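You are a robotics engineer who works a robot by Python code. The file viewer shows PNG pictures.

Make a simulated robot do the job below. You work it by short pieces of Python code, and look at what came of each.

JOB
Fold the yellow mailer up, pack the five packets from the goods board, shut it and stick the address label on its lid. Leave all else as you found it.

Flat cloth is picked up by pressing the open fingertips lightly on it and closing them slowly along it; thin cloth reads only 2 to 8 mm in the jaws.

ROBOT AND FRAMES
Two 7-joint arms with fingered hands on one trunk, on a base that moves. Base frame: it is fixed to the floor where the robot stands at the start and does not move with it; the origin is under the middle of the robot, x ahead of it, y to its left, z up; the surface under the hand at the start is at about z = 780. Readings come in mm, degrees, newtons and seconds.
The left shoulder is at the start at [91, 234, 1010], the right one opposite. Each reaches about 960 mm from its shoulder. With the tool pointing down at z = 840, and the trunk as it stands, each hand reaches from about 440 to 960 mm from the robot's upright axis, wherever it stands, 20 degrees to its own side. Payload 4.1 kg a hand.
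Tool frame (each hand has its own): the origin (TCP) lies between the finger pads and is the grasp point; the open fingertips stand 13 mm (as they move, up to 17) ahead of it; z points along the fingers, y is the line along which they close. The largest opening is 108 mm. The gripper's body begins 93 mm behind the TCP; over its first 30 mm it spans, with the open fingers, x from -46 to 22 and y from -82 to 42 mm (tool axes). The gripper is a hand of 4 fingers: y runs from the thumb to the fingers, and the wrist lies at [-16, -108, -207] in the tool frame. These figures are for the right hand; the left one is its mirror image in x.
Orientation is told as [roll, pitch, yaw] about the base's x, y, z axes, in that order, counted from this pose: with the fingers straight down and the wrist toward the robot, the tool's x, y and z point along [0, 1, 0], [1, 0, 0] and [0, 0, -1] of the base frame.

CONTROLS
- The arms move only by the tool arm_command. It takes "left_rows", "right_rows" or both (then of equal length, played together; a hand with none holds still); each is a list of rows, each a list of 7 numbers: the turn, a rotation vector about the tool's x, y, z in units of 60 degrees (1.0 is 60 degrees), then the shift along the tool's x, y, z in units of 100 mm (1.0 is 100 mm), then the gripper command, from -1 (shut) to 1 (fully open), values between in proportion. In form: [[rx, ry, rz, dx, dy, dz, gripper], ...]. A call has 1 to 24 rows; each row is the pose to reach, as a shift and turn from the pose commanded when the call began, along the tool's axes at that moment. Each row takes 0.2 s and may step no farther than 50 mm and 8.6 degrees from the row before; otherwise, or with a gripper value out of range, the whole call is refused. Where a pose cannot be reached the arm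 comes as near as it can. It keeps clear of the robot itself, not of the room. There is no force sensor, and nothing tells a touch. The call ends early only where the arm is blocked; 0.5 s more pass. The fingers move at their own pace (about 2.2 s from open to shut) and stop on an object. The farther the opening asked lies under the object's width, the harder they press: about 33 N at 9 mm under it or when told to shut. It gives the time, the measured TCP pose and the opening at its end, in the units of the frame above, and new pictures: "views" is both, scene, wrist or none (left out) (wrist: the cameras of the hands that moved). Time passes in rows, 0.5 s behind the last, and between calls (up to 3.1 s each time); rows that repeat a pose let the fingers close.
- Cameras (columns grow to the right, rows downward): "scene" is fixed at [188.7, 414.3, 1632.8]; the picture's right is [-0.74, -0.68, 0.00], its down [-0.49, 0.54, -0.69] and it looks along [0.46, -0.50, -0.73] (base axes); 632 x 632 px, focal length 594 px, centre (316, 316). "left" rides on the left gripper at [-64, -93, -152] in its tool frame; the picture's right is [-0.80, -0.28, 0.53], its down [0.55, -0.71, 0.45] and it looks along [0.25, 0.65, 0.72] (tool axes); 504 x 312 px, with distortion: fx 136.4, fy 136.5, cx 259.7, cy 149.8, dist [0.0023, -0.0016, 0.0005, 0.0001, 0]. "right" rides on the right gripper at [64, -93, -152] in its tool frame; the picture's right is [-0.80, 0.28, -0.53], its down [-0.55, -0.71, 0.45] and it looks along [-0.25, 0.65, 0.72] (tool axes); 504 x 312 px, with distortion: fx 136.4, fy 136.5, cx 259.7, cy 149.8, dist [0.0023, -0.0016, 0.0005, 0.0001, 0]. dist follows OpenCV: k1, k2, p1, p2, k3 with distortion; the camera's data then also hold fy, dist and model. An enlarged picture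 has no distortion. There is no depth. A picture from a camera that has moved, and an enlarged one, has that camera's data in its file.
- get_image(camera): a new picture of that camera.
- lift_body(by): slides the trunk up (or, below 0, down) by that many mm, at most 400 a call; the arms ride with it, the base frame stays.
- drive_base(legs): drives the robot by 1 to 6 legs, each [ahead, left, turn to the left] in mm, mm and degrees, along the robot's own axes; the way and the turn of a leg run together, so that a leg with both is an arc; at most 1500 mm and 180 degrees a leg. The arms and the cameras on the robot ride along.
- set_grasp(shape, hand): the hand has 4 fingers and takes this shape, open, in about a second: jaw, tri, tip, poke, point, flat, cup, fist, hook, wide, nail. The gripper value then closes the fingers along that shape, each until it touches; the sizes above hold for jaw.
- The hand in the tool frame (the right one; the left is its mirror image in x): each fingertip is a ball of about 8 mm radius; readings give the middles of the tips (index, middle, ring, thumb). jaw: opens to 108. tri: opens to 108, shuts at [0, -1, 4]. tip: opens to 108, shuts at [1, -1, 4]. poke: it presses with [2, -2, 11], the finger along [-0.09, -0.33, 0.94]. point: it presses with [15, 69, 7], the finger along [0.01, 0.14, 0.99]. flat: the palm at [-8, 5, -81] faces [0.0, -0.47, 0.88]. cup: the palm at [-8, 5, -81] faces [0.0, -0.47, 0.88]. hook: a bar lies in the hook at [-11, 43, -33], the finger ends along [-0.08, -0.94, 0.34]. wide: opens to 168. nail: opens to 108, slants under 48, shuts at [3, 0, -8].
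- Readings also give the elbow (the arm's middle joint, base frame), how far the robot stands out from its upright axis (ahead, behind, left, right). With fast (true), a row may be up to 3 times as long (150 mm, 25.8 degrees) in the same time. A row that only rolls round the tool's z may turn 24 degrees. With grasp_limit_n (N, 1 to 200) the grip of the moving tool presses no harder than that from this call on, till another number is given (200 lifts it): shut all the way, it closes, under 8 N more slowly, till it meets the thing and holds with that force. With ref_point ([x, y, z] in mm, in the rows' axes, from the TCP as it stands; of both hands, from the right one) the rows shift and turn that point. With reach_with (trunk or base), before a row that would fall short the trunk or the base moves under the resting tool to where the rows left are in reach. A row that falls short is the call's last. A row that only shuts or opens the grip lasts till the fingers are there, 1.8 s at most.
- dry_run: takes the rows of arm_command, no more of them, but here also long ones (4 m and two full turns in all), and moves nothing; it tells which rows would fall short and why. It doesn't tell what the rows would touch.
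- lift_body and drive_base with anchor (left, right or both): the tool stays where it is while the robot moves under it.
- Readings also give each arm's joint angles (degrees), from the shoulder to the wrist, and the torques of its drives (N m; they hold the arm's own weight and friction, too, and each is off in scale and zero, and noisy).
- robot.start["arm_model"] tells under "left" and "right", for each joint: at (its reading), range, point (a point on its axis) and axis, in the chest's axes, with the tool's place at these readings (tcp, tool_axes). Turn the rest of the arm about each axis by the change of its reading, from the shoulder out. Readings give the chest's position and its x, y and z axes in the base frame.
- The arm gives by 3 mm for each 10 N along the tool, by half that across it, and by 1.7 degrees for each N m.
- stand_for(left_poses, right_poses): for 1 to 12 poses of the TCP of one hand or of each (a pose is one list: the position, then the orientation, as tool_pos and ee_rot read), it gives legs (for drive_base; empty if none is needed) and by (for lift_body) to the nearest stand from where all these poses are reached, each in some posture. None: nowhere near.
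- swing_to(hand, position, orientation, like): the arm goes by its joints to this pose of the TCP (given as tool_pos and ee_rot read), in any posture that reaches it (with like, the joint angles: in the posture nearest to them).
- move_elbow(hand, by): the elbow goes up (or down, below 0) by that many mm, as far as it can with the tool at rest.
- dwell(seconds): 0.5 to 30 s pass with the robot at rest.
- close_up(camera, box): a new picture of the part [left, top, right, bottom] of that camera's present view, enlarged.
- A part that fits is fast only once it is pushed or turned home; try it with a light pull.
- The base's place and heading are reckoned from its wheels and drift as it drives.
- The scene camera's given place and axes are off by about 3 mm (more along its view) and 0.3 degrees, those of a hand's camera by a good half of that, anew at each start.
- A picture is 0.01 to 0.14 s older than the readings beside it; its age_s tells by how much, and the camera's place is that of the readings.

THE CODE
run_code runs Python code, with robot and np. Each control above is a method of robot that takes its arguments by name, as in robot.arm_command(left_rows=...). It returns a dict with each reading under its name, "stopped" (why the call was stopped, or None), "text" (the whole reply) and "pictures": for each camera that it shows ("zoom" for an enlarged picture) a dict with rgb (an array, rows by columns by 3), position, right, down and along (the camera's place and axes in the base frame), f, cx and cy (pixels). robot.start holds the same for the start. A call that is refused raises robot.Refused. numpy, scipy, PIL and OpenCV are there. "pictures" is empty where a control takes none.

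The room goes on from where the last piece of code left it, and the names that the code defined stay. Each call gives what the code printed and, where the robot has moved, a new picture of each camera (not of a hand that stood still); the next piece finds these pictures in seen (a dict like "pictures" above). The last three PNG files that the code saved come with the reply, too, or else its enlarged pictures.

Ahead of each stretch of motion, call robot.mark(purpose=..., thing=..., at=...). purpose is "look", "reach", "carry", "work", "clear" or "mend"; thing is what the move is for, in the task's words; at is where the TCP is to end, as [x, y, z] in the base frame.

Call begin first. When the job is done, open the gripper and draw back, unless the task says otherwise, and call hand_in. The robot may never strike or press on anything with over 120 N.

Request:
begin()

```text
The code runs in /workdir/runs/start0.
time: 0.0
left_tool_pos: [663.7, 180.1, 983.7]
left_ee_rot: [0.1, 0.0, -0.1]
left_gripper_width: 107.6
left_shape: jaw
left_fingertips: [[-8.6, 60.9, 4.4], [10.2, 61.9, 3.9], [28.3, 62.2, 0.0], [6.7, -60.5, 1.9]]
left_joint angles: [77.2, 55.5, -44.1, 114.3, 65.0, -99.6, 66.3]
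left_joint torques: [22.3, 7.31, 10.96, -0.21, -1.67, 0.34, -0.14]
left_elbow: [402.8, 459.3, 1028.6]
right_tool_pos: [474.0, -344.2, 1030.3]
right_ee_rot: [0.0, 0.0, 0.0]
right_gripper_width: 107.8
right_shape: jaw
right_fingertips: [[9.2, 60.9, 3.4], [-8.6, 62.0, 3.9], [-27.9, 62.6, 0.4], [-6.7, -61.1, 2.3]]
right_joint angles: [55.5, 89.8, -10.2, 114.8, -90.1, 97.1, -139.8]
right_joint torques: [12.61, 11.75, 7.63, -2.2, 0.31, -0.6, 0.15]
right_elbow: [205.2, -597.3, 1069.9]
trunk travel left (down, up): [-500.0, 440.0]
robot x, y, heading: [-1.0, 1.5, -0.1]
stands out: [745.0, 289.0, 535.0, 672.0]
chest position: [3.0, -0.0, 992.2]
chest axes: [[1.0, 0.0, -0.0037], [0.0, 1.0, 0.0008], [0.0037, -0.0008, 1.0]]
at 0 s; pictures: scene, right, left
```

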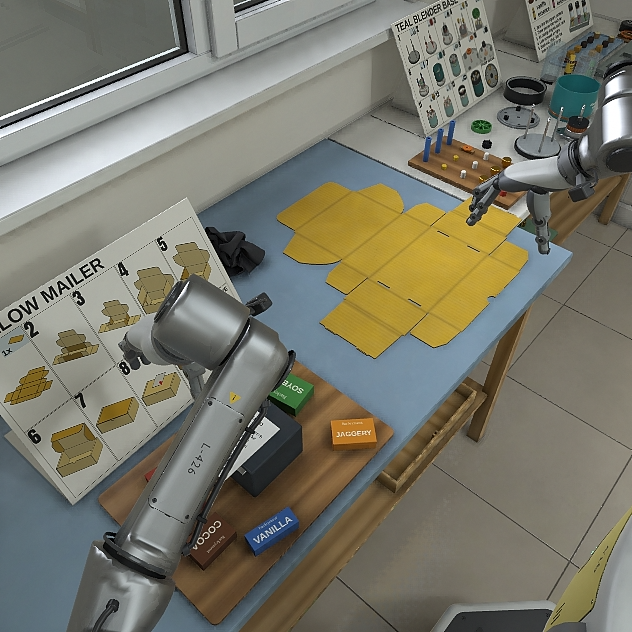

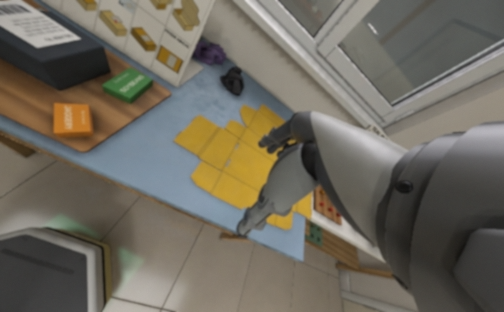

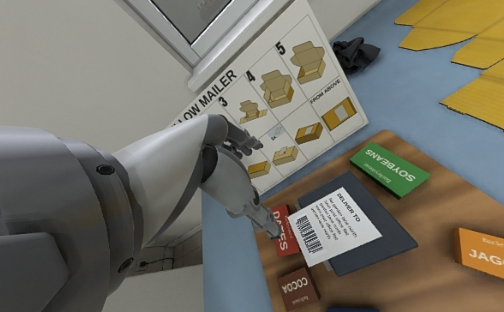

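```python
from PIL import Image
import cv2, json
print(robot.start.keys())
print(robot.start["arm_model"])
def save(p,name,scale=1):
    im=Image.fromarray(p['rgb'])
    if scale!=1: im=im.resize((int(im.width*scale),int(im.height*scale)),Image.LANCZOS)
    im.save(name)
r=robot.close_up(camera='scene',box=[0,190,230,420]); print({k:v for k,v in r['pictures']['zoom'].items() if k!='rgb'}); save(r['pictures']['zoom'],'a.png')
r=robot.close_up(camera='scene',box=[0,330,200,530]); save(r['pictures']['zoom'],'b.png')
r=robot.close_up(camera='scene',box=[265,120,545,400]); save(r['pictures']['zoom'],'c.png'); zb=r['pictures']['zoom']
print(zb['rgb'].shape)
```

```text
dict_keys(['stopped', 'text', 'time', 'left_tool_pos', 'left_ee_rot', 'left_gripper_width', 'left_shape', 'left_fingertips', 'left_joint angles', 'left_joint torques', 'left_elbow', 'right_tool_pos', 'right_ee_rot', 'right_gripper_width', 'right_shape', 'right_fingertips', 'right_joint angles', 'right_joint torques', 'right_elbow', 'trunk travel left (down, up)', 'robot x, y, heading', 'stands out', 'chest position', 'chest axes', 'pictures', 'arm_model'])
{'left': {'at': [77.15, 55.55, -44.13, 114.28, 64.99, -99.58, 66.32], 'range': [[-66.0, 170.0], [-23.0, 147.0], [-147.0, 147.0], [2.0, 144.0], [-164.0, 164.0], [-115.0, 115.0], [-172.0, 172.0]], 'point': [[66.3, 166.5, 0.4], [87.4, 235.1, 16.6], [175.3, 309.1, 18.8], [398.4, 459.7, 37.1], [450.5, 373.8, 82.5], [545.9, 197.4, 202.6], [579.3, 197.3, 158.8]], 'axis': [[0.0011, -0.9556, -0.2947], [0.2189, -0.2874, 0.9325], [-0.7645, -0.6444, -0.0192], [0.2829, -0.3086, -0.9082], [-0.2137, 0.9028, -0.3733], [-0.7278, -0.402, -0.5556], [-0.607, 0.0006, 0.7947]], 'slides': [False, False, False, False, False, False, False], 'tcp': [655.5, 181.0, -3.7], 'tool_axes': [[0.0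, 1.0, -0.0007], [1.0, 0.0, 0.0065], [0.0065, -0.0007, -1.0]]}, 'right': {'at': [55.48, 89.78, -10.21, 114.75, -90.11, 97.07, -139.8], 'range': [[-66.0, 170.0], [-23.0, 147.0], [-147.0, 147.0], [2.0, 144.0], [-164.0, 164.0], [-115.0, 115.0], [-172.0, 172.0]], 'point': [[66.3, -164.9, 0.7], [84.2, -235.7, 9.8], [112.4, -346.1, 23.8], [200.3, -595.6, 77.6], [272.3, -551.9, 148.8], [357.3, -358.2, 248.3], [390.7, -358.3, 204.6]], 'axis': [[-0.0011, -0.9551, 0.2963], [-0.5637, -0.2441, -0.7891], [0.246, -0.9616, 0.1218], [-0.6761, -0.0802, 0.7325], [0.5277, 0.641, 0.5573], [-0.5129, 0.7635, -0.3925], [0.6069, -0.0008, -0.7948]], 'slides': [False, False, False, False, False, False, False], 'tcp': [466.8, -342.3, 42.0], 'tool_axes': [[0.0001, 1.0, -0.0009], [1.0, -0.0001, 0.0064], [0.0064, -0.0009, -1.0]]}}
{'position': array([ 188.7,  414.3, 1632.8]), 'right': array([-0.7359, -0.6771,  0.    ]), 'down': array([-0.493 ,  0.5358, -0.6855]), 'along': array([ 0.4642, -0.5045, -0.728 ]), 'f': 1633.0, 'cx': 868.3, 'cy': 346.2, 'age_s': 0.124}
(632, 632, 3)
at 0 s; pictures: a.png, b.png, c.png
```

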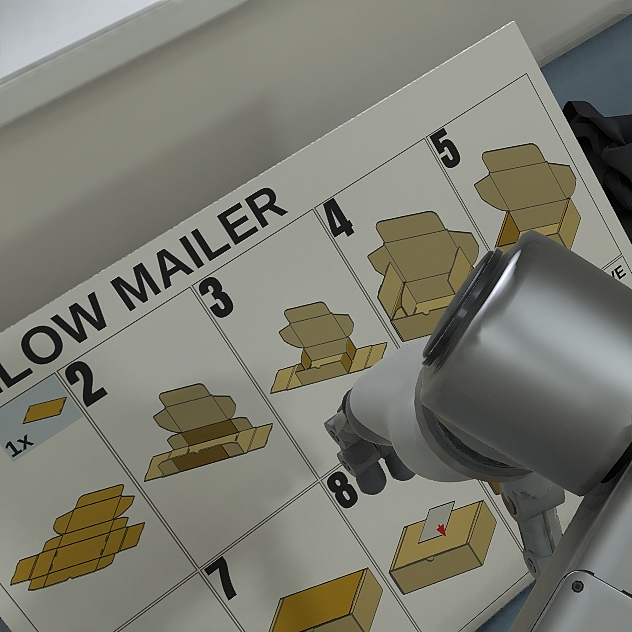

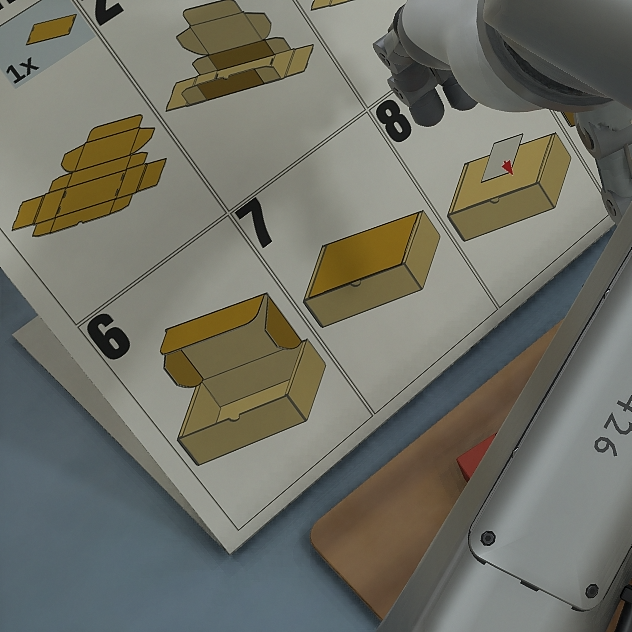

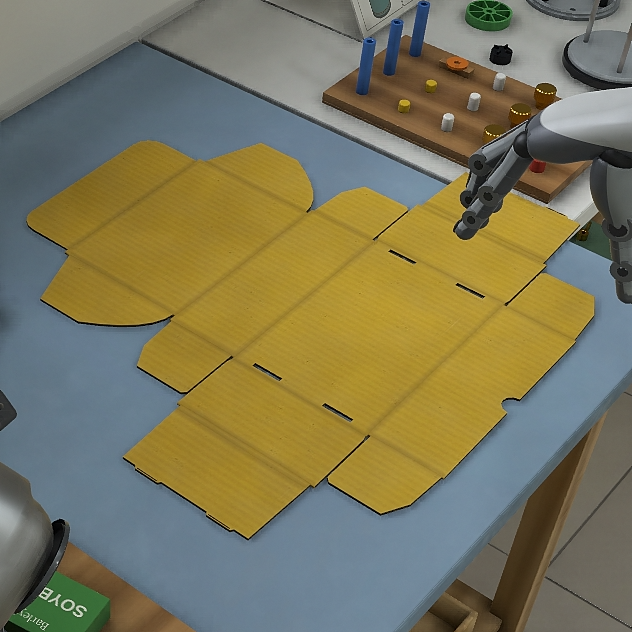

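```python
def cu(cam,box,name=None):
    r=robot.close_up(camera=cam,box=box); p=r['pictures']['zoom']
    if name: save(p,name)
    return p
cu('scene',[40,285,150,395],'a.png')
cu('scene',[120,225,230,335],'b.png')
cu('left',[210,30,370,190],'c.png')
```

```text
at 0 s; pictures: a.png, b.png, c.png
```

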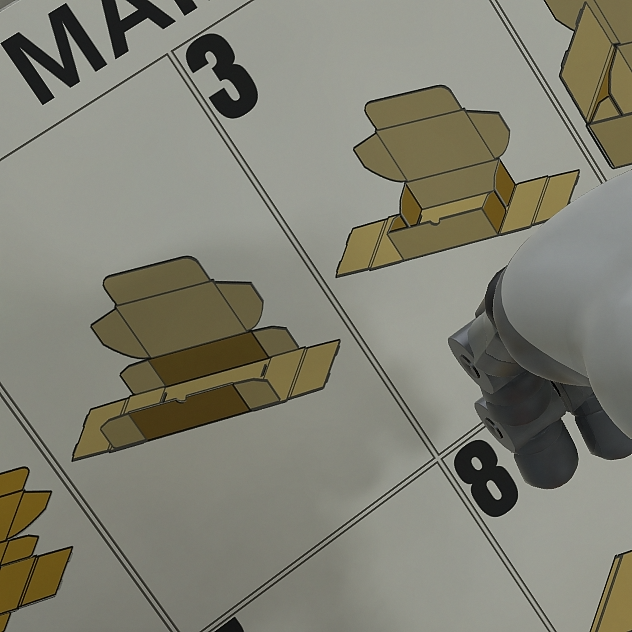

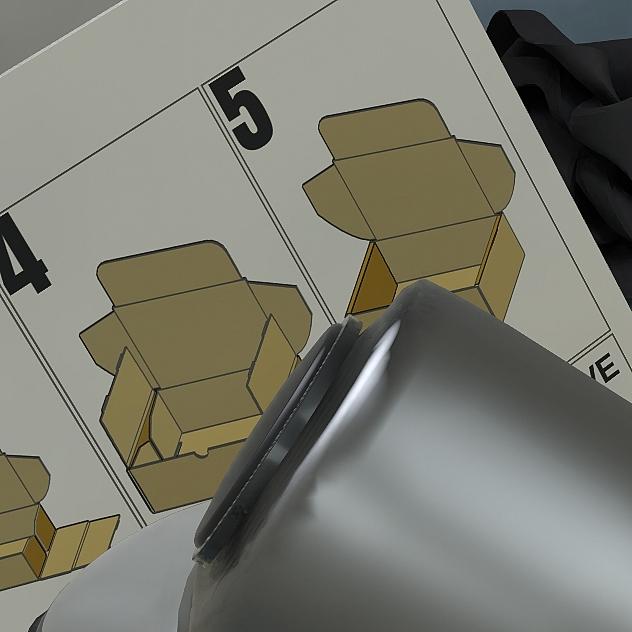

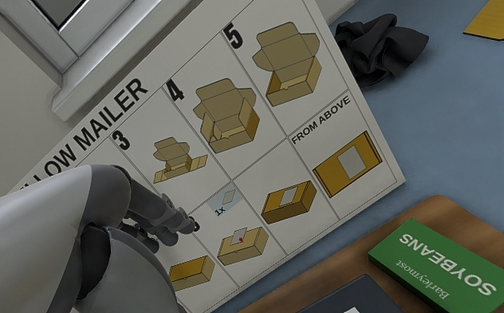

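```python
p=cu('left',[285,90,365,150],'a.png'); print({k:v for k,v in p.items() if k!='rgb'})
cu('left',[260,170,420,300],'b.png')
cu('scene',[130,350,410,630],'c.png')
```

```text
{'position': array([ 570.5,  113.8, 1136.8]), 'right': array([-0.2844, -0.7976, -0.5319]), 'down': array([-0.7061,  0.5496, -0.4465]), 'along': array([ 0.6485,  0.2486, -0.7194]), 'f': 711.6, 'cx': -88.4, 'cy': 311.6, 'age_s': 0.121}
at 0 s; pictures: a.png, b.png, c.png
```

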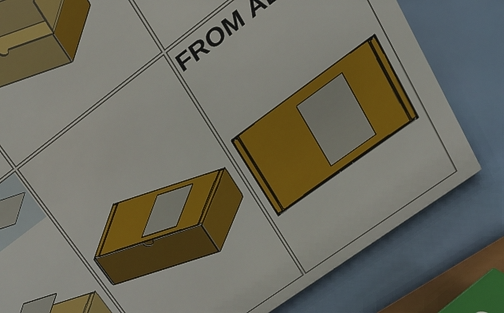

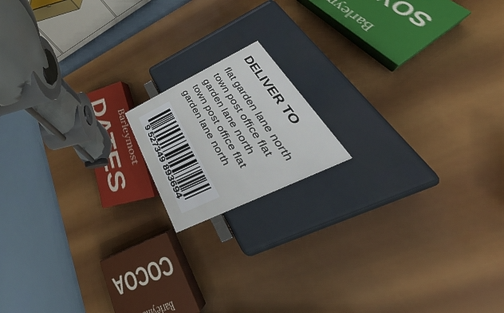

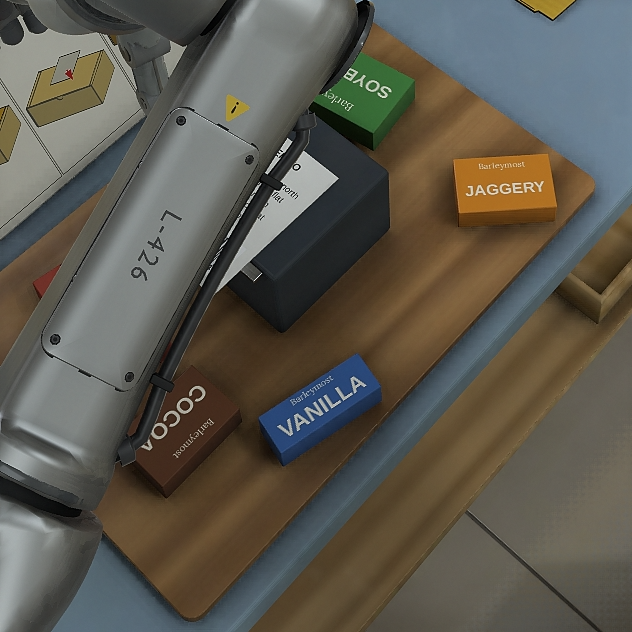

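```python
from scipy.spatial.transform import Rotation as Rot
def ray(p,u,v):
    d=np.array(p['along'])+np.array(p['right'])*(u-p['cx'])/p['f']+np.array(p['down'])*(v-p['cy'])/p.get('fy',p['f'])
    return np.array(p['position'],float),d/np.linalg.norm(d)
def bp(p,u,v,z=780):
    o,d=ray(p,u,v); return o+d*(z-o[2])/d[2]
def proj(p,X):
    X=np.asarray(X,float)-p['position']
    zc=X@p['along']
    return np.stack([p['cx']+p['f']*(X@p['right'])/zc, p['cy']+p.get('fy',p['f'])*(X@p['down'])/zc],-1)
def tri(*obs):
    A=np.zeros((3,3));b=np.zeros(3);R=[]
    for p,u,v in obs:
        o,d=ray(p,u,v);M=np.eye(3)-np.outer(d,d);A+=M;b+=M@o;R.append((o,M))
    X=np.linalg.solve(A,b)
    return X,[round(float(np.linalg.norm(M@(X-o))),1) for o,M in R]
def rect(p,x0,x1,y0,y1,z=780,s=2,name=None,grid=50):
    # image: up = +x, left = +y
    H=int((x1-x0)*s);W=int((y1-y0)*s)
    xs=x1-(np.arange(H)+0.5)/s; ys=y1-(np.arange(W)+0.5)/s
    X=np.stack([np.repeat(xs[:,None],W,1),np.repeat(ys[None],H,0),np.full((H,W),z)],-1)
    uv=proj(p,X).astype(np.float32)
    im=cv2.remap(p['rgb'],uv[...,0]-0.5,uv[...,1]-0.5,cv2.INTER_CUBIC)
    if grid:
        for x in range(int(np.ceil(x0/grid))*grid,int(x1),grid):
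            r=int((x1-x)*s); cv2.line(im,(0,r),(14,r),(255,0,0),1); cv2.putText(im,str(x),(16,r+4),0,0.4,(255,0,0),1)
            for y in range(int(np.ceil(y0/grid))*grid,int(y1),grid):
                c=int((y1-y)*s); cv2.drawMarker(im,(c,r),(255,0,0),0,6,1)
        for y in range(int(np.ceil(y0/grid))*grid,int(y1),grid):
            c=int((y1-y)*s); cv2.putText(im,str(y),(c-14,12),0,0.4,(255,0,0),1)
    if name: Image.fromarray(im).save(name)
    return im
S0=robot.start['pictures']['scene']; L0=robot.start['pictures']['left']; R0=robot.start['pictures']['right']
print({k:v for k,v in L0.items() if k!='rgb'})
rect(zb,400,900,-620,-60,782,2,'a.png')
rect(S0,350,1050,-700,500,780,1,'b.png')
zr=cu('right',[160,90,330,245],'c.png')
```

```text
{'position': array([ 570.5,  113.8, 1136.8]), 'right': array([-0.2844, -0.7976, -0.5319]), 'down': array([-0.7061,  0.5496, -0.4465]), 'along': array([ 0.6485,  0.2486, -0.7194]), 'f': 136.4, 'cx': 259.7, 'cy': 149.8, 'fy': 136.5, 'dist': array([ 0.0023, -0.0016,  0.0005,  0.0001,  0.    ]), 'model': 'radial', 'age_s': 0.121}
at 0 s; pictures: a.png, b.png, c.png
```

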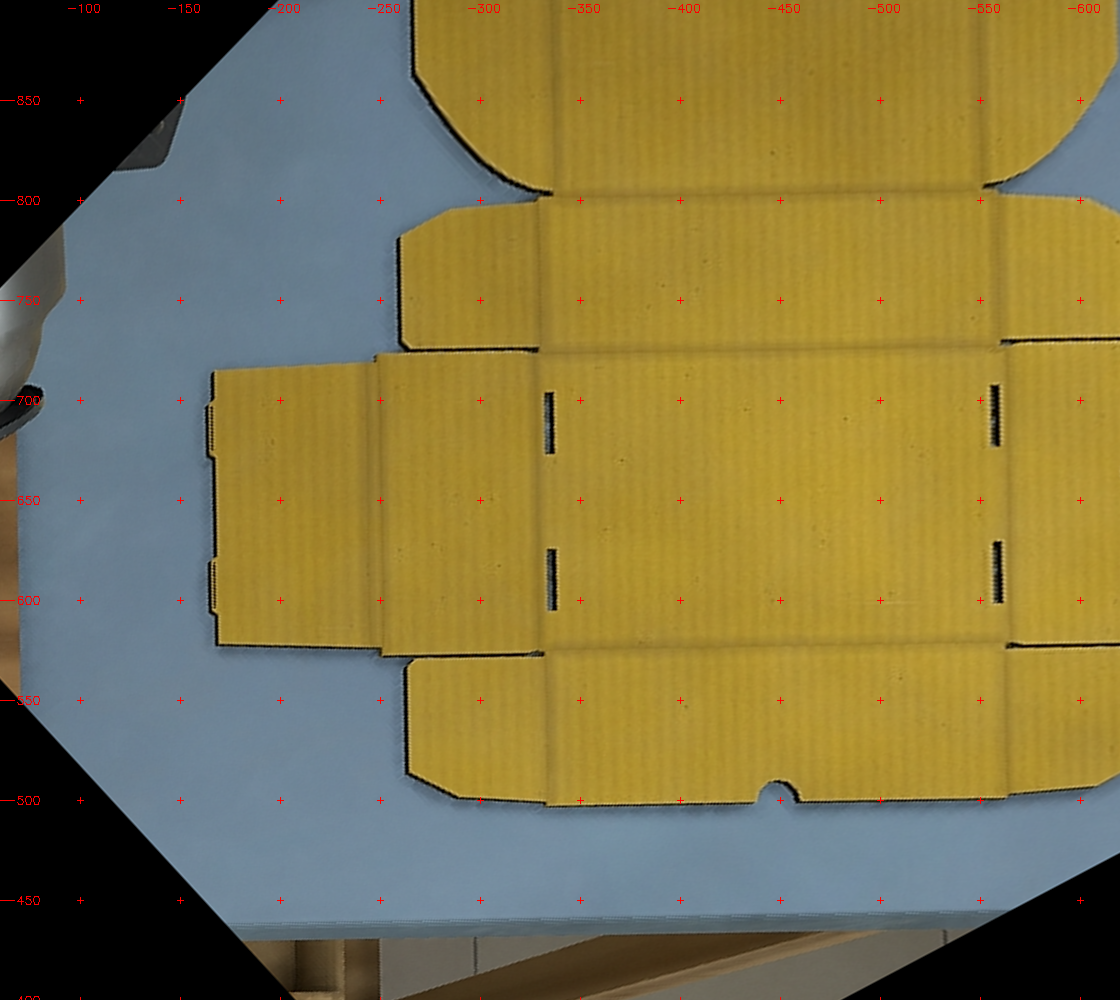

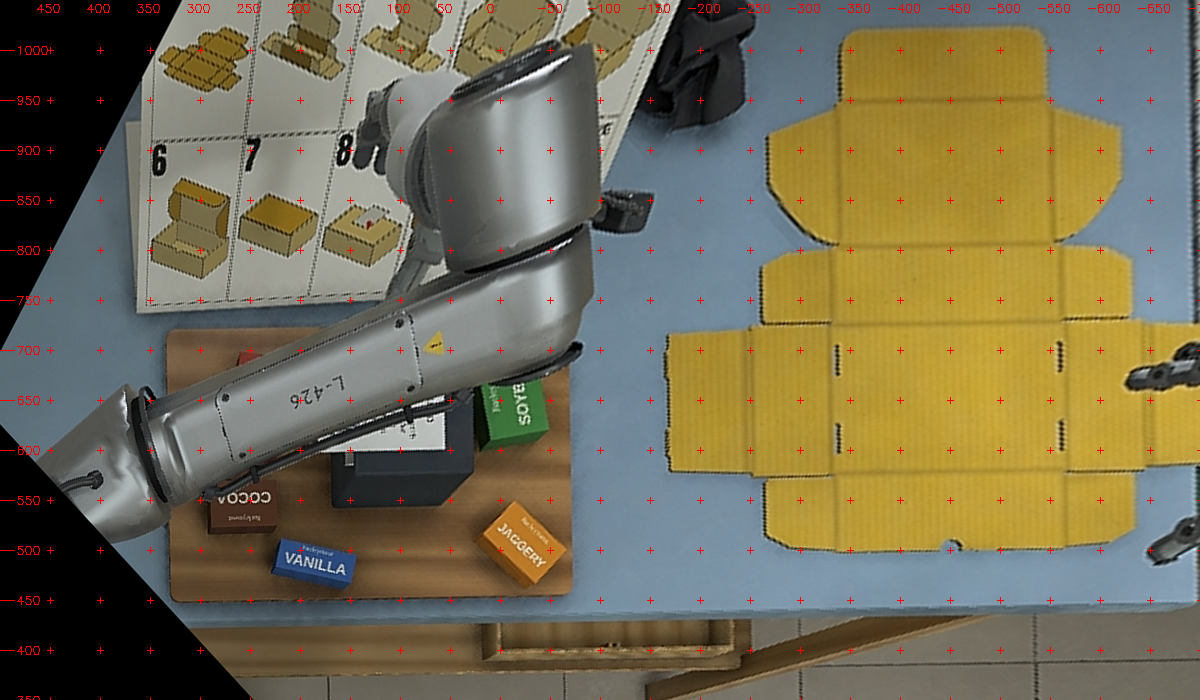

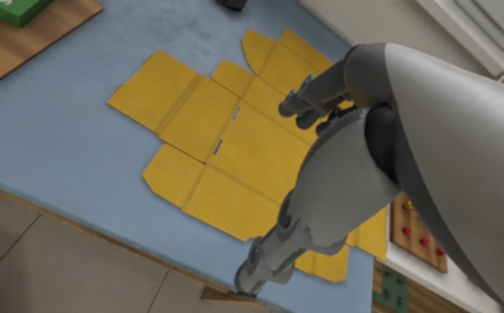

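```python
z1=cu('scene',[310,270,420,380],'a.png')
z2=cu('scene',[395,255,505,365],'b.png')
z3=cu('scene',[450,185,560,295],'c.png')
```

```text
at 0 s; pictures: a.png, b.png, c.png
```

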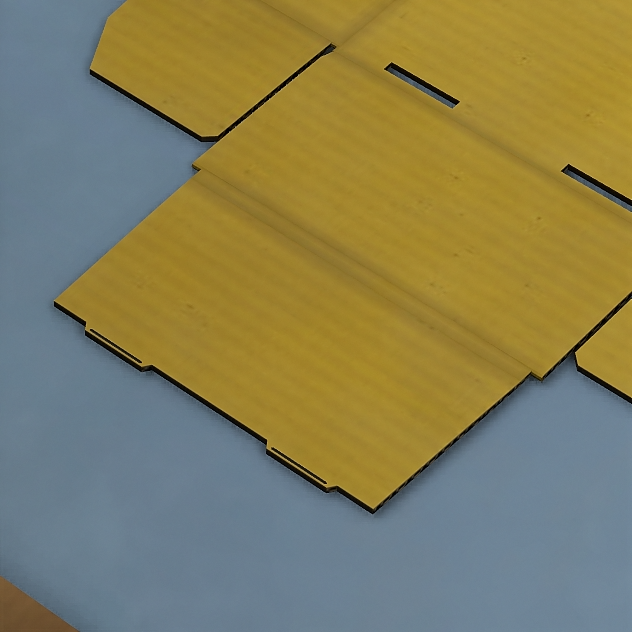

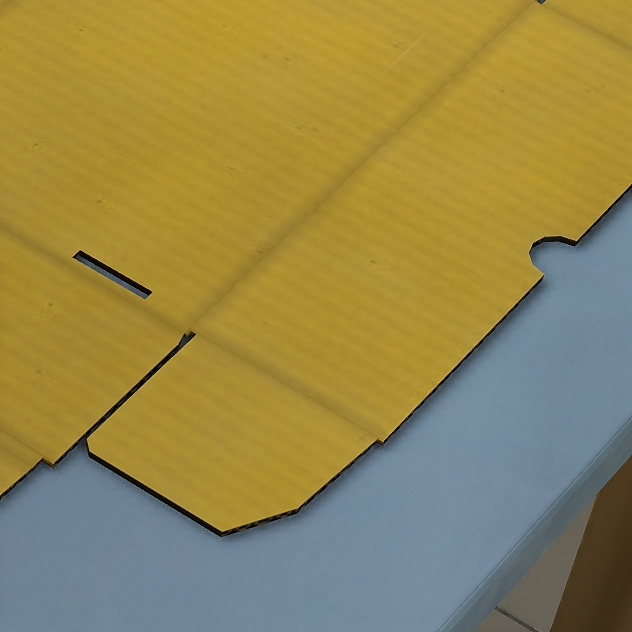

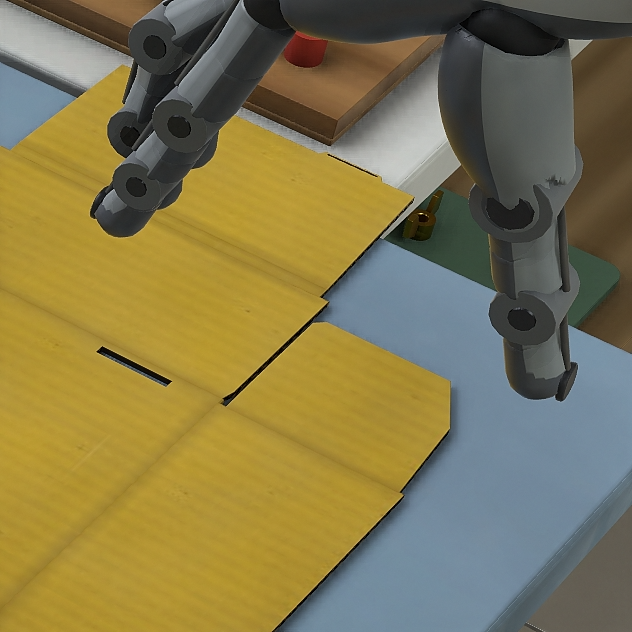

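```python
z4=cu('scene',[265,170,375,280],'a.png')
z5=cu('scene',[345,170,455,280],'b.png')
l1=cu('left',[385,0,504,135],'c.png')
```

```text
at 0 s; pictures: a.png, b.png, c.png
```

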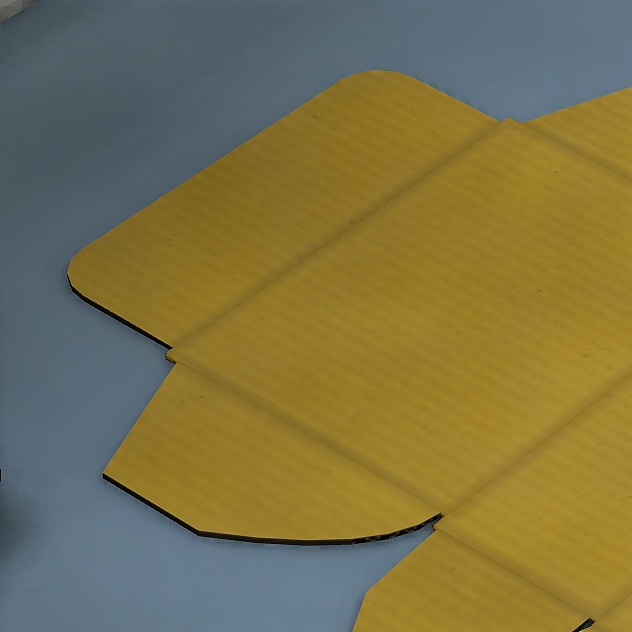

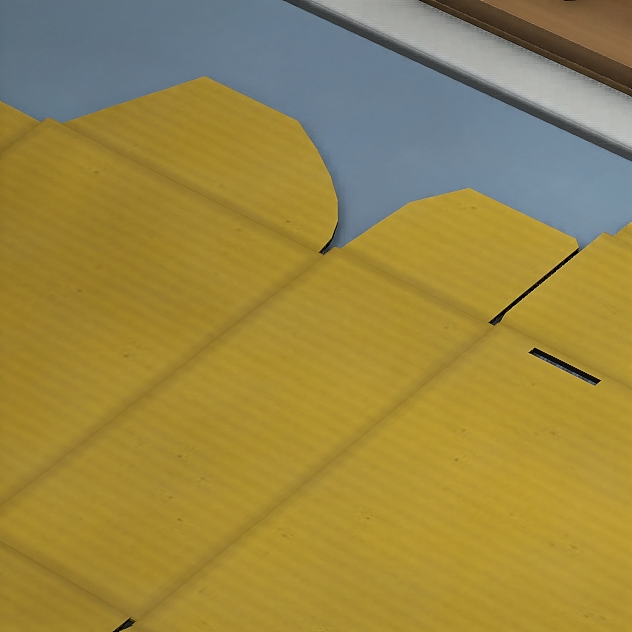

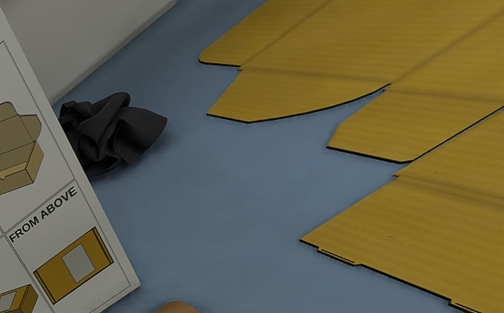

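```python
r1=cu('right',[168,105,252,157],'a.png')
r2=cu('right',[180,150,264,202],'b.png')
r3=cu('right',[245,185,329,237],'c.png')
```

```text
at 0 s; pictures: a.png, b.png, c.png
```

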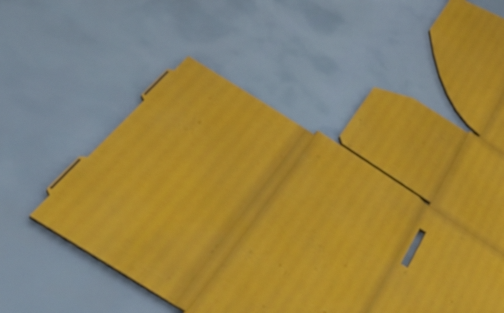

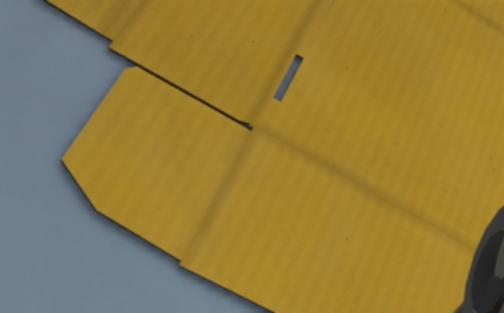

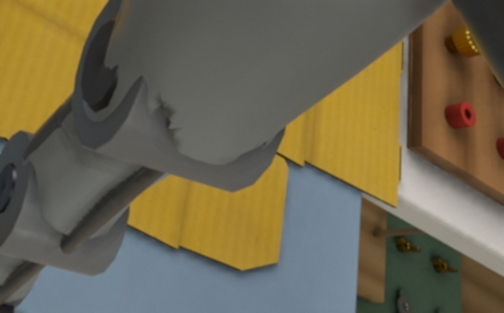

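```python
np.set_printoptions(precision=1,suppress=True)
pts={
'Linner far':[(z1,54,302),(r1,190,57),(l1,300,238)],
'Linner near':[(z1,373,510),(r1,30,215)],
'Louter far':[(z1,192,165),(r1,316,131),(l1,393,174)],
'Louter near':[(z1,541,377),(r2,109,47)],
'BLear tip':[(z1,90,69),(r1,375,87),(l1,327,144)],
'slotLfar far':[(z1,390,64),(r1,426,231)],
'slotLnear near':[(z2,152,292),(r2,282,101)],
'FLear tip':[(z2,222,531),(r2,62,159)],
'FLear tip2':[(z2,297,509),(r2,97,209)],
'Front L':[(z2,384,442),(r2,180,265)],
'FL base':[(z2,195,333),(r2,252,128)],
'Front R':[(z3,403,496),(r3,177,247)],
'FRear tip2':[(z3,450,428),(r3,242,269)],
'FRear tip':[(z3,450,381),(r3,278,262)],
'Rinner near':[(z3,413,201),(r3,396,206)],
'Router near':[(z3,328,302),(r3,303,165)],
'dustL a':[(z4,103,473),(l1,207,112)],
'dustL b':[(z4,199,531),(l1,248,120),(r1,430,31)],
}
for k,o in pts.items():
    X,e=tri(*o); print(k,X,e,' z=783:',[bp(*a,783)[:2] for a in o])
```

```text
Linner far [ 714.  -162.7  787.7] [2.8, 2.2, 1.3]  z=783: [array([ 713.8, -166.2]), array([ 720.8, -161.1]), array([ 716.5, -165.1])]
Linner near [ 577.5 -165.2  789. ] [2.4, 2.4]  z=783: [array([ 577.6, -168.5]), array([ 583.1, -163.3])]
Louter far [ 722.2 -242.8  787.4] [2.9, 1.6, 1.9]  z=783: [array([ 722.3, -247.4]), array([ 728.1, -242. ]), array([ 725.2, -245.4])]
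Louter near [ 572.  -246.7  789. ] [2.2, 2.2]  z=783: [array([ 572.2, -250.5]), array([ 577.3, -246.2])]
BLear tip [ 781.1 -254.6  788.4] [3.2, 2.1, 2.0]  z=783: [array([ 781.4, -259.5]), array([ 789.5, -254.2]), array([ 785.3, -258.3])]
slotLfar far [ 700.7 -329.1  791.7] [2.3, 2.3]  z=783: [array([ 703.3, -335. ]), array([ 710.7, -330.9])]
slotLnear near [ 594.2 -332.9  790. ] [2.7, 2.7]  z=783: [array([ 594.5, -337.7]), array([ 601.1, -334.3])]
FLear tip [ 514.3 -260.3  788.6] [2.3, 2.3]  z=783: [array([ 513.9, -264.2]), array([ 518.6, -259.9])]
FLear tip2 [ 502.3 -285.1  787.9] [2.6, 2.6]  z=783: [array([ 501.3, -288.7]), array([ 506.6, -285. ])]
Front L [ 497.8 -329.6  787.3] [2.7, 2.7]  z=783: [array([ 496.6, -333. ]), array([ 501.9, -330. ])]
FL base [ 571.8 -326.3  790.5] [2.9, 2.9]  z=783: [array([ 572.1, -331.6]), array([ 578.7, -327.5])]
Front R [ 502.3 -556.5  788.4] [3.2, 3.2]  z=783: [array([ 500.8, -562.3]), array([ 507.3, -560.4])]
FRear tip2 [ 507.2 -598.8  791.1] [3.2, 3.2]  z=783: [array([ 506.9, -608. ]), array([ 513.2, -605.6])]
FRear tip [ 519.7 -621.6  792.3] [2.8, 2.8]  z=783: [array([ 520.3, -632.4]), array([ 526.1, -630.2])]
Rinner near [ 577.4 -690.7  809.1] [3.0, 3.0]  z=783: [array([ 586.5, -722.4]), array([ 594.5, -722.2])]
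Router near [ 573.7 -622.7  800.9] [2.8, 2.8]  z=783: [array([ 578.8, -642.7]), array([ 585.9, -640.5])]
dustL a [ 924.4 -274.9  772.2] [1.7, 1.7]  z=783: [array([ 913.1, -266.3]), array([ 915.9, -263.4])]
dustL b [ 862.2 -261.7  788. ] [3.0, 2.4, 1.4]  z=783: [array([ 863.4, -267.1]), array([ 867.5, -264.8]), array([ 870.6, -261.4])]
at 0 s; pictures: none, as the robot has not moved
```

```python
Z=783
def m(p,pts): return np.mean([bp(p,u,v,Z) for u,v in pts],0)
sLf=m(z1,[(390,64),(384,69),(459,102),(453,108)]); sLn=m(z2,[(80,251),(73,258),(152,292),(146,299)])
sRn=m(z3,[(102,347),(96,352),(171,381),(166,386)]); sRf=m(z5,[(534,348),(529,353),(601,380),(596,385)])
print(sLf,sLn,sRn,sRf)
C=(sLf+sLn+sRn+sRf)/4; vv=(sLf+sLn-sRn-sRf); vv/=np.linalg.norm(vv); uu=np.cross(vv,[0,0,1]); print(C,np.degrees(np.arctan2(uu[1],uu[0])))
u2=(sLf+sRf-sLn-sRn); print(np.degrees(np.arctan2(u2[1],u2[0])))
def B(p,u,v): X=bp(p,u,v,Z)-C; return np.array([X@uu,X@vv])
pairs={'front':((z2,384,442),(z3,403,496)),'Fear2':((z2,297,509),(z3,450,428)),'Fear':((z2,222,531),(z3,450,381)),'Fear3':((z2,86,439),(z3,313,322)),
'Fbase':((z2,195,333),(z3,226,405)),
'Bbase':((z1,332,44),(z5,489,323)),'Bear':((z1,90,69),(z5,469,188)),'Bear2':((z1,108,16),(z5,411,201)),
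'backtop':((z4,433,526),(z5,336,247)),'lidroot':((z4,441,513),(z5,320,252)),'dustb':((z4,199,531),(z5,299,121)),'dusta':((z4,103,473),(z5,205,77)),'lidend':((z4,166,355),(z4,510,118)),
'tuckroot':((z4,172,347),(z4,501,122)),'tuck':((z4,68,275),(z4,385,69)),
'outer near':((z1,541,377),(z3,328,302)),'inner near':((z1,373,510),(z3,413,201)),'inner far':((z1,54,302),(z3,122,66)),'outer far':((z1,192,165),(z5,604,233)),'innerroot':((z1,531,373),(z3,322,297)),'tab':((z1,327,489),(z3,381,178))}
for k,(a,b) in pairs.items():
    A=B(*a);Bb=B(*b); print(k,A,Bb,'mid v',round((A[1]+Bb[1])/2,1),'du',round(A[0]-Bb[0],1))
print('notch',B(z2,543,276),B(z2,577,241))
print('slots',[B(z2,*q) for q in [(80,251),(73,258),(152,292),(146,299)]])
big=cu('scene',[265,120,585,440])
rect(big,400,1100,-850,-100,780,1.4,'a.png')
```

```text
[ 688.  -333.7  783. ] [ 609.6 -335.2  783. ] [ 613.6 -558.1  783. ] [ 691.7 -557.   783. ]
[ 650.7 -446.   783. ] 1.0006748611074046
0.9505229682074139
front [-152.1  115.7] [-151.9 -113.6] mid v 1.0 du -0.3
Fear2 [-146.7  159.9] [-146.7 -159.5] mid v 0.2 du -0.0
Fear [-133.6  184.1] [-133.7 -184.1] mid v 0.0 du 0.0
Fear3 [-77.1 180.6] [ -77.1 -180.7] mid v -0.0 du -0.0
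Fbase [-76.6 115.7] [ -77.  -115.2] mid v 0.3 du 0.4
Bbase [ 76.8 115.7] [  76.8 -114.7] mid v 0.5 du -0.0
Bear [134.  184.2] [ 134.  -184.4] mid v -0.1 du -0.0
Bear2 [147.5 158.5] [ 146.8 -160.9] mid v -1.2 du 0.7
backtop [152.2 115. ] [ 151.6 -114.7] mid v 0.1 du 0.5
lidroot [154.7 107.4] [ 154.5 -107.6] mid v -0.1 du 0.1
dustb [215.7 175.2] [ 215.3 -176.1] mid v -0.4 du 0.4
dusta [265.5 175.1] [ 265.1 -175.4] mid v -0.2 du 0.3
lidend [296.2 107.2] [ 295.9 -107.4] mid v -0.1 du 0.2
tuckroot [297.8 102. ] [ 297.  -102.6] mid v -0.3 du 0.8
tuck [360.9  96.1] [359.5 -99.7] mid v -1.8 du 1.4
outer near [-75.1 196.8] [ -75.3 -195.4] mid v 0.7 du 0.3
inner near [-68.2 278.8] [ -69.1 -275.3] mid v 1.7 du 0.8
inner far [ 68.  278.7] [  67.6 -277.3] mid v 0.7 du 0.4
outer far [ 75.  197.4] [  75.  -195.4] mid v 1.0 du 0.1
innerroot [-71.5 197.6] [ -72.1 -196.6] mid v 0.5 du 0.5
tab [-51.8 281.7] [ -52.  -280.3] mid v 0.7 du 0.2
notch [-151.8   12.2] [-151.9  -11. ]
slots [array([-23.8, 109.4]), array([-24. , 113.9]), array([-54.3, 109.3]), array([-54.7, 113.4])]
at 0 s; pictures: a.png
```

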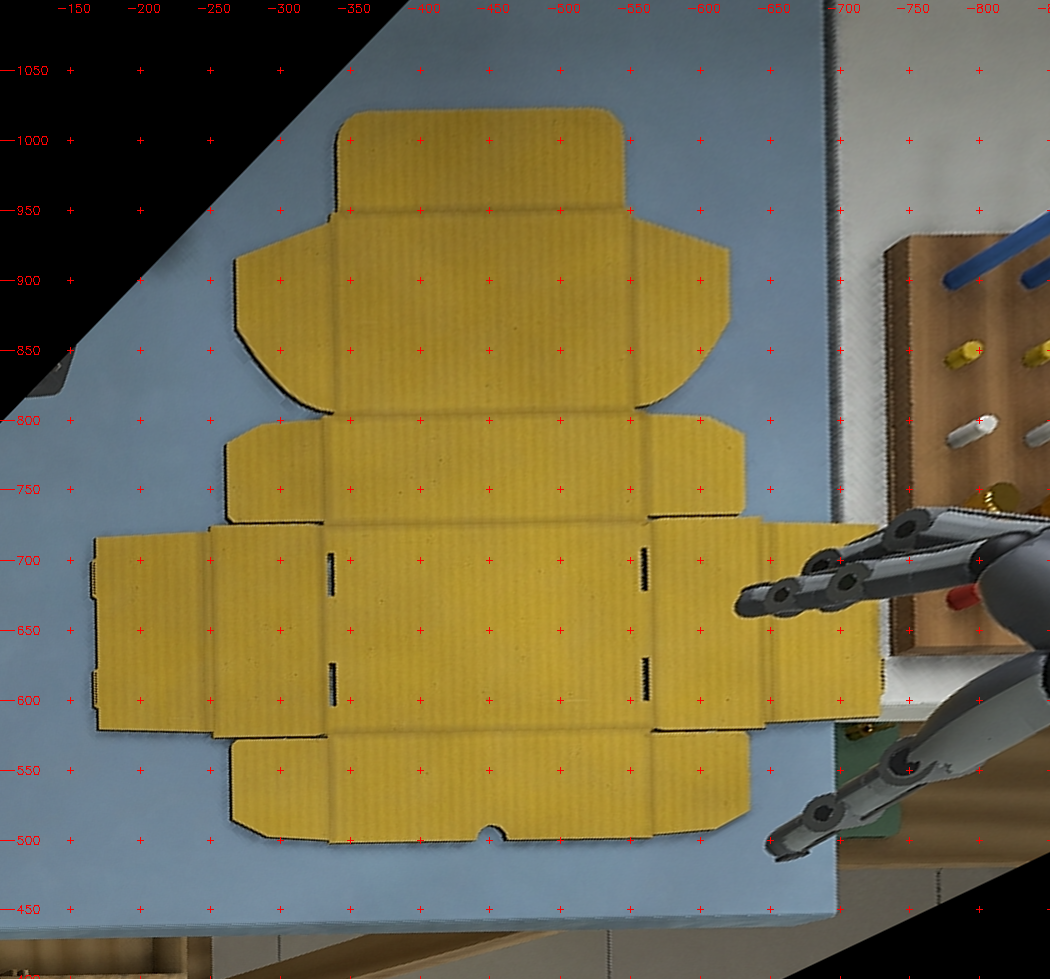

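```python
h1=cu('scene',[455,130,595,270],'a.png')
h2=cu('scene',[440,40,632,270],'b.png')
R0m=np.array([[0,1,0],[1,0,0],[0,0,-1]],float).T
def Rtool(rpy): return Rot.from_euler('xyz',rpy,degrees=True).as_matrix()@R0m
st=robot.start
Rr=Rtool(st['right_ee_rot']); Pr=np.array(st['right_tool_pos'])
im=h1['rgb'].copy()
for t in st['right_fingertips']:
    uv=proj(h1,Pr+Rr@np.array(t)); print(uv); cv2.circle(im,tuple(int(x) for x in uv),int(8*h1['f']/1000),(255,0,0),1)
Image.fromarray(im).save('a.png')
h3=cu('right',[220,90,340,250],'c.png')
```

```text
[ 64.1 410.4]
[ 87.7 388.2]
[116.3 356.5]
[390.7 534.2]
at 0 s; pictures: b.png, a.png, c.png
```

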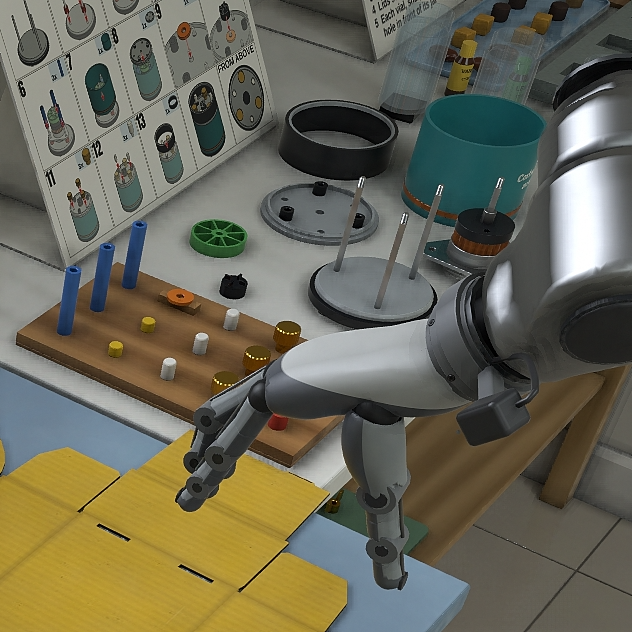

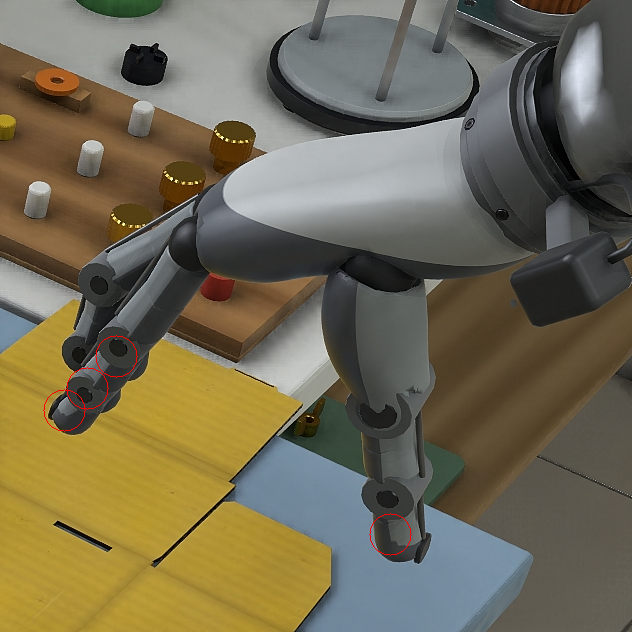

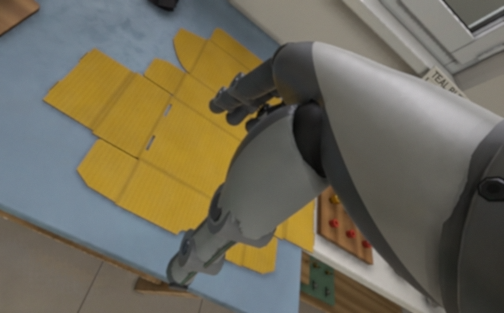

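```python
def toolview(p,P,R,xt,name,y0=-200,y1=140,z0=-260,z1_=40,s=3):
    ys=y0+(np.arange(int((y1-y0)*s))+.5)/s; zs=z0+(np.arange(int((z1_-z0)*s))+.5)/s
    T=np.stack([np.full((len(zs),len(ys)),xt),np.repeat(ys[None],len(zs),0),np.repeat(zs[:,None],len(ys),1)],-1)
    uv=proj(p,P+T@R.T).astype(np.float32)
    im=cv2.remap(p['rgb'],uv[...,0]-.5,uv[...,1]-.5,cv2.INTER_CUBIC)
    for y in range(y0,y1,20):
        cv2.putText(im,str(y),(int((y-y0)*s)-10,12),0,.4,(255,0,0),1)
        for z in range(z0,z1_,20):
            cv2.drawMarker(im,(int((y-y0)*s),int((z-z0)*s)),(255,0,0),0,6,1)
    for z in range(z0,z1_,20): cv2.putText(im,str(z),(2,int((z-z0)*s)+4),0,.4,(255,0,0),1)
    Image.fromarray(im).save(name)
toolview(h2,Pr,Rr,9,'a.png'); toolview(h1,Pr,Rr,-7,'b.png',-140,100,-160,40,4)
cu('scene',[525,215,565,265],'c.png')
```

```text
at 0 s; pictures: a.png, b.png, c.png
```

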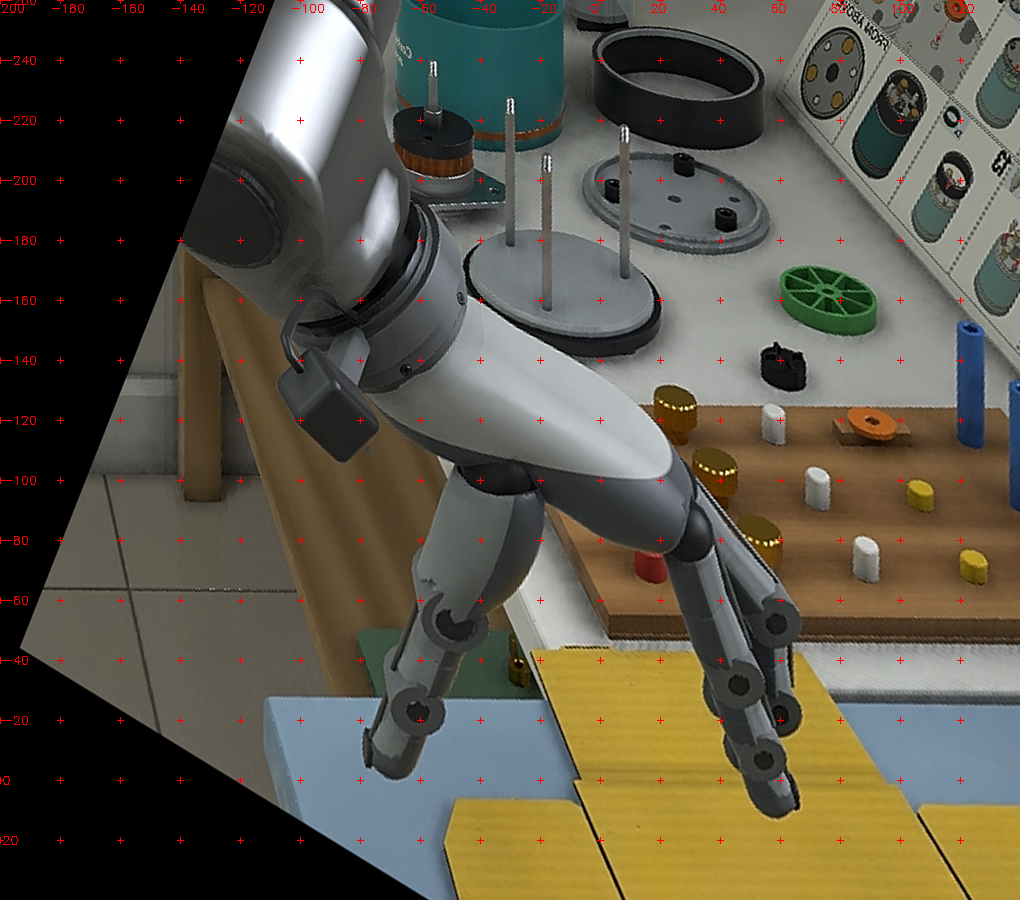

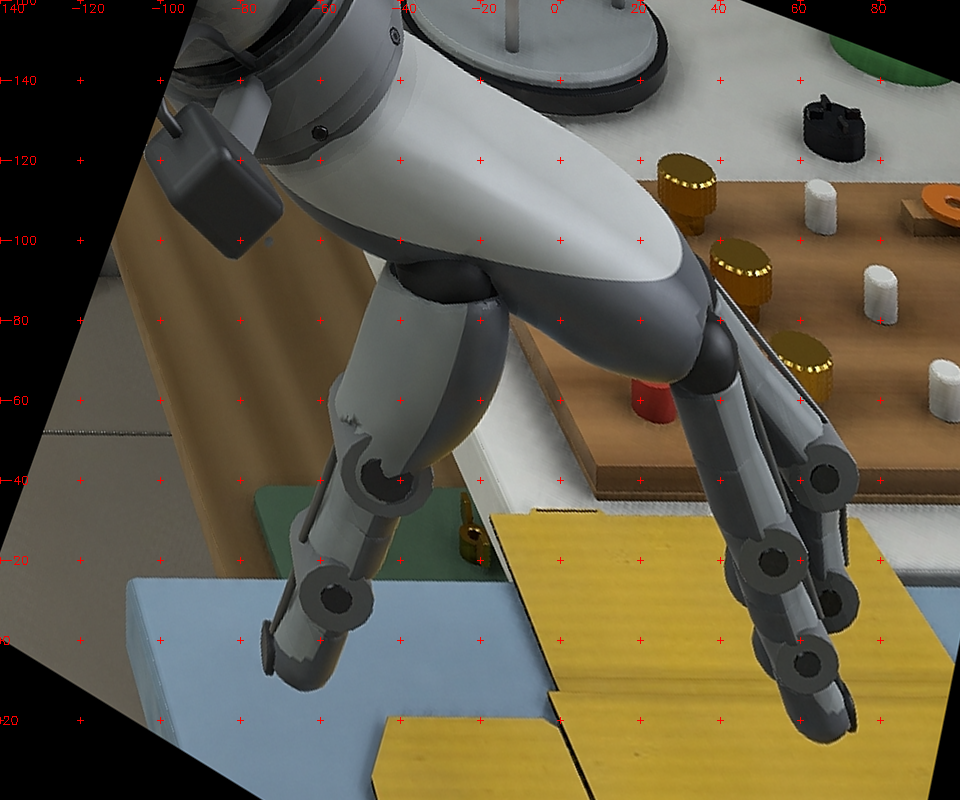

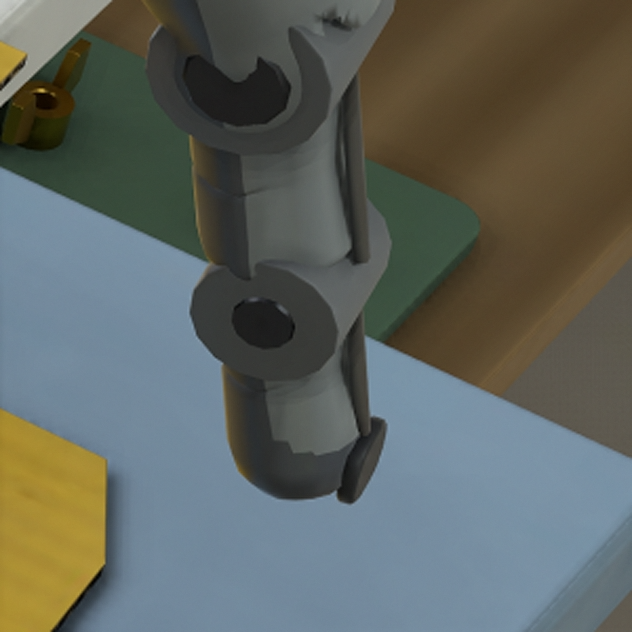

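```python
AM=robot.start['arm_model']
def fk(hand,q):
    a=AM[hand]; R=np.eye(3); t=np.zeros(3); pts=[];axs=[]
    for i in range(7):
        w=np.array(a['axis'][i]); w=w/np.linalg.norm(w); p=np.array(a['point'][i])
        pts.append(R@p+t); axs.append(R@w)
        Ri=Rot.from_rotvec(w*np.radians(q[i]-a['at'][i])).as_matrix()
        t=R@(p-Ri@p)+t; R=R@Ri
    return R@np.array(a['tcp'])+t, R@np.array(a['tool_axes']).T, np.array(pts), np.array(axs)
from scipy.optimize import least_squares
def ik(hand,P,R,q0,chest,w=0.02):
    rg=np.array(AM[hand]['range']); mid=rg.mean(1); half=(rg[:,1]-rg[:,0])/2
    def f(q):
        p,r,_,_=fk(hand,q)
        return np.r_[p+chest-P, 200*Rot.from_matrix(r@R.T).as_rotvec(), w*(q-q0), 2*((q-mid)/half)**5]
    s=least_squares(f,np.clip(q0,rg[:,0]+1,rg[:,1]-1),bounds=(rg[:,0],rg[:,1]))
    p,r,pts,_=fk(hand,s.x)
    return s.x,np.linalg.norm(p+chest-P),np.degrees(np.linalg.norm(Rot.from_matrix(r@R.T).as_rotvec())),pts+chest
for h in ('left','right'):
    p,r,pts,_=fk(h,st[h+'_joint angles']); print(p,pts)
a=cu('scene',[420,480,632,632],'a.png')
b=cu('right',[0,150,260,312],'b.png')
print('board top right',tri((S0,187,197),(L0,305,0)))
print('board bot right',bp(L0,368,124,780), bp(S0,72,503,780))
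print('board top right2',tri((S0,187,197),(R0,213,0)))
```

```text
[655.3 180.4  -3.2] [[ 66.3 166.5   0.4]
 [ 87.4 235.1  16.6]
 [175.4 309.   18.9]
 [398.6 459.4  37.3]
 [450.6 373.4  82.8]
 [545.6 196.9 203. ]
 [579.  196.8 159.3]]
[ 466.5 -342.3   42.1] [[  66.3 -164.9    0.7]
 [  84.2 -235.7    9.8]
 [ 112.4 -346.1   23.8]
 [ 200.2 -595.6   77.7]
 [ 272.1 -551.8  148.9]
 [ 357.  -358.   248.4]
 [ 390.4 -358.1  204.7]]
board top right (array([ 927.8,  -56.8, 1028.5]), [3.9, 3.9])
board bot right [758.2 -51.1 780. ] [741. 362. 780.]
board top right2 (array([ 899.4,  -41.6, 1036.8]), [12.8, 12.8])
at 0 s; pictures: a.png, b.png
```

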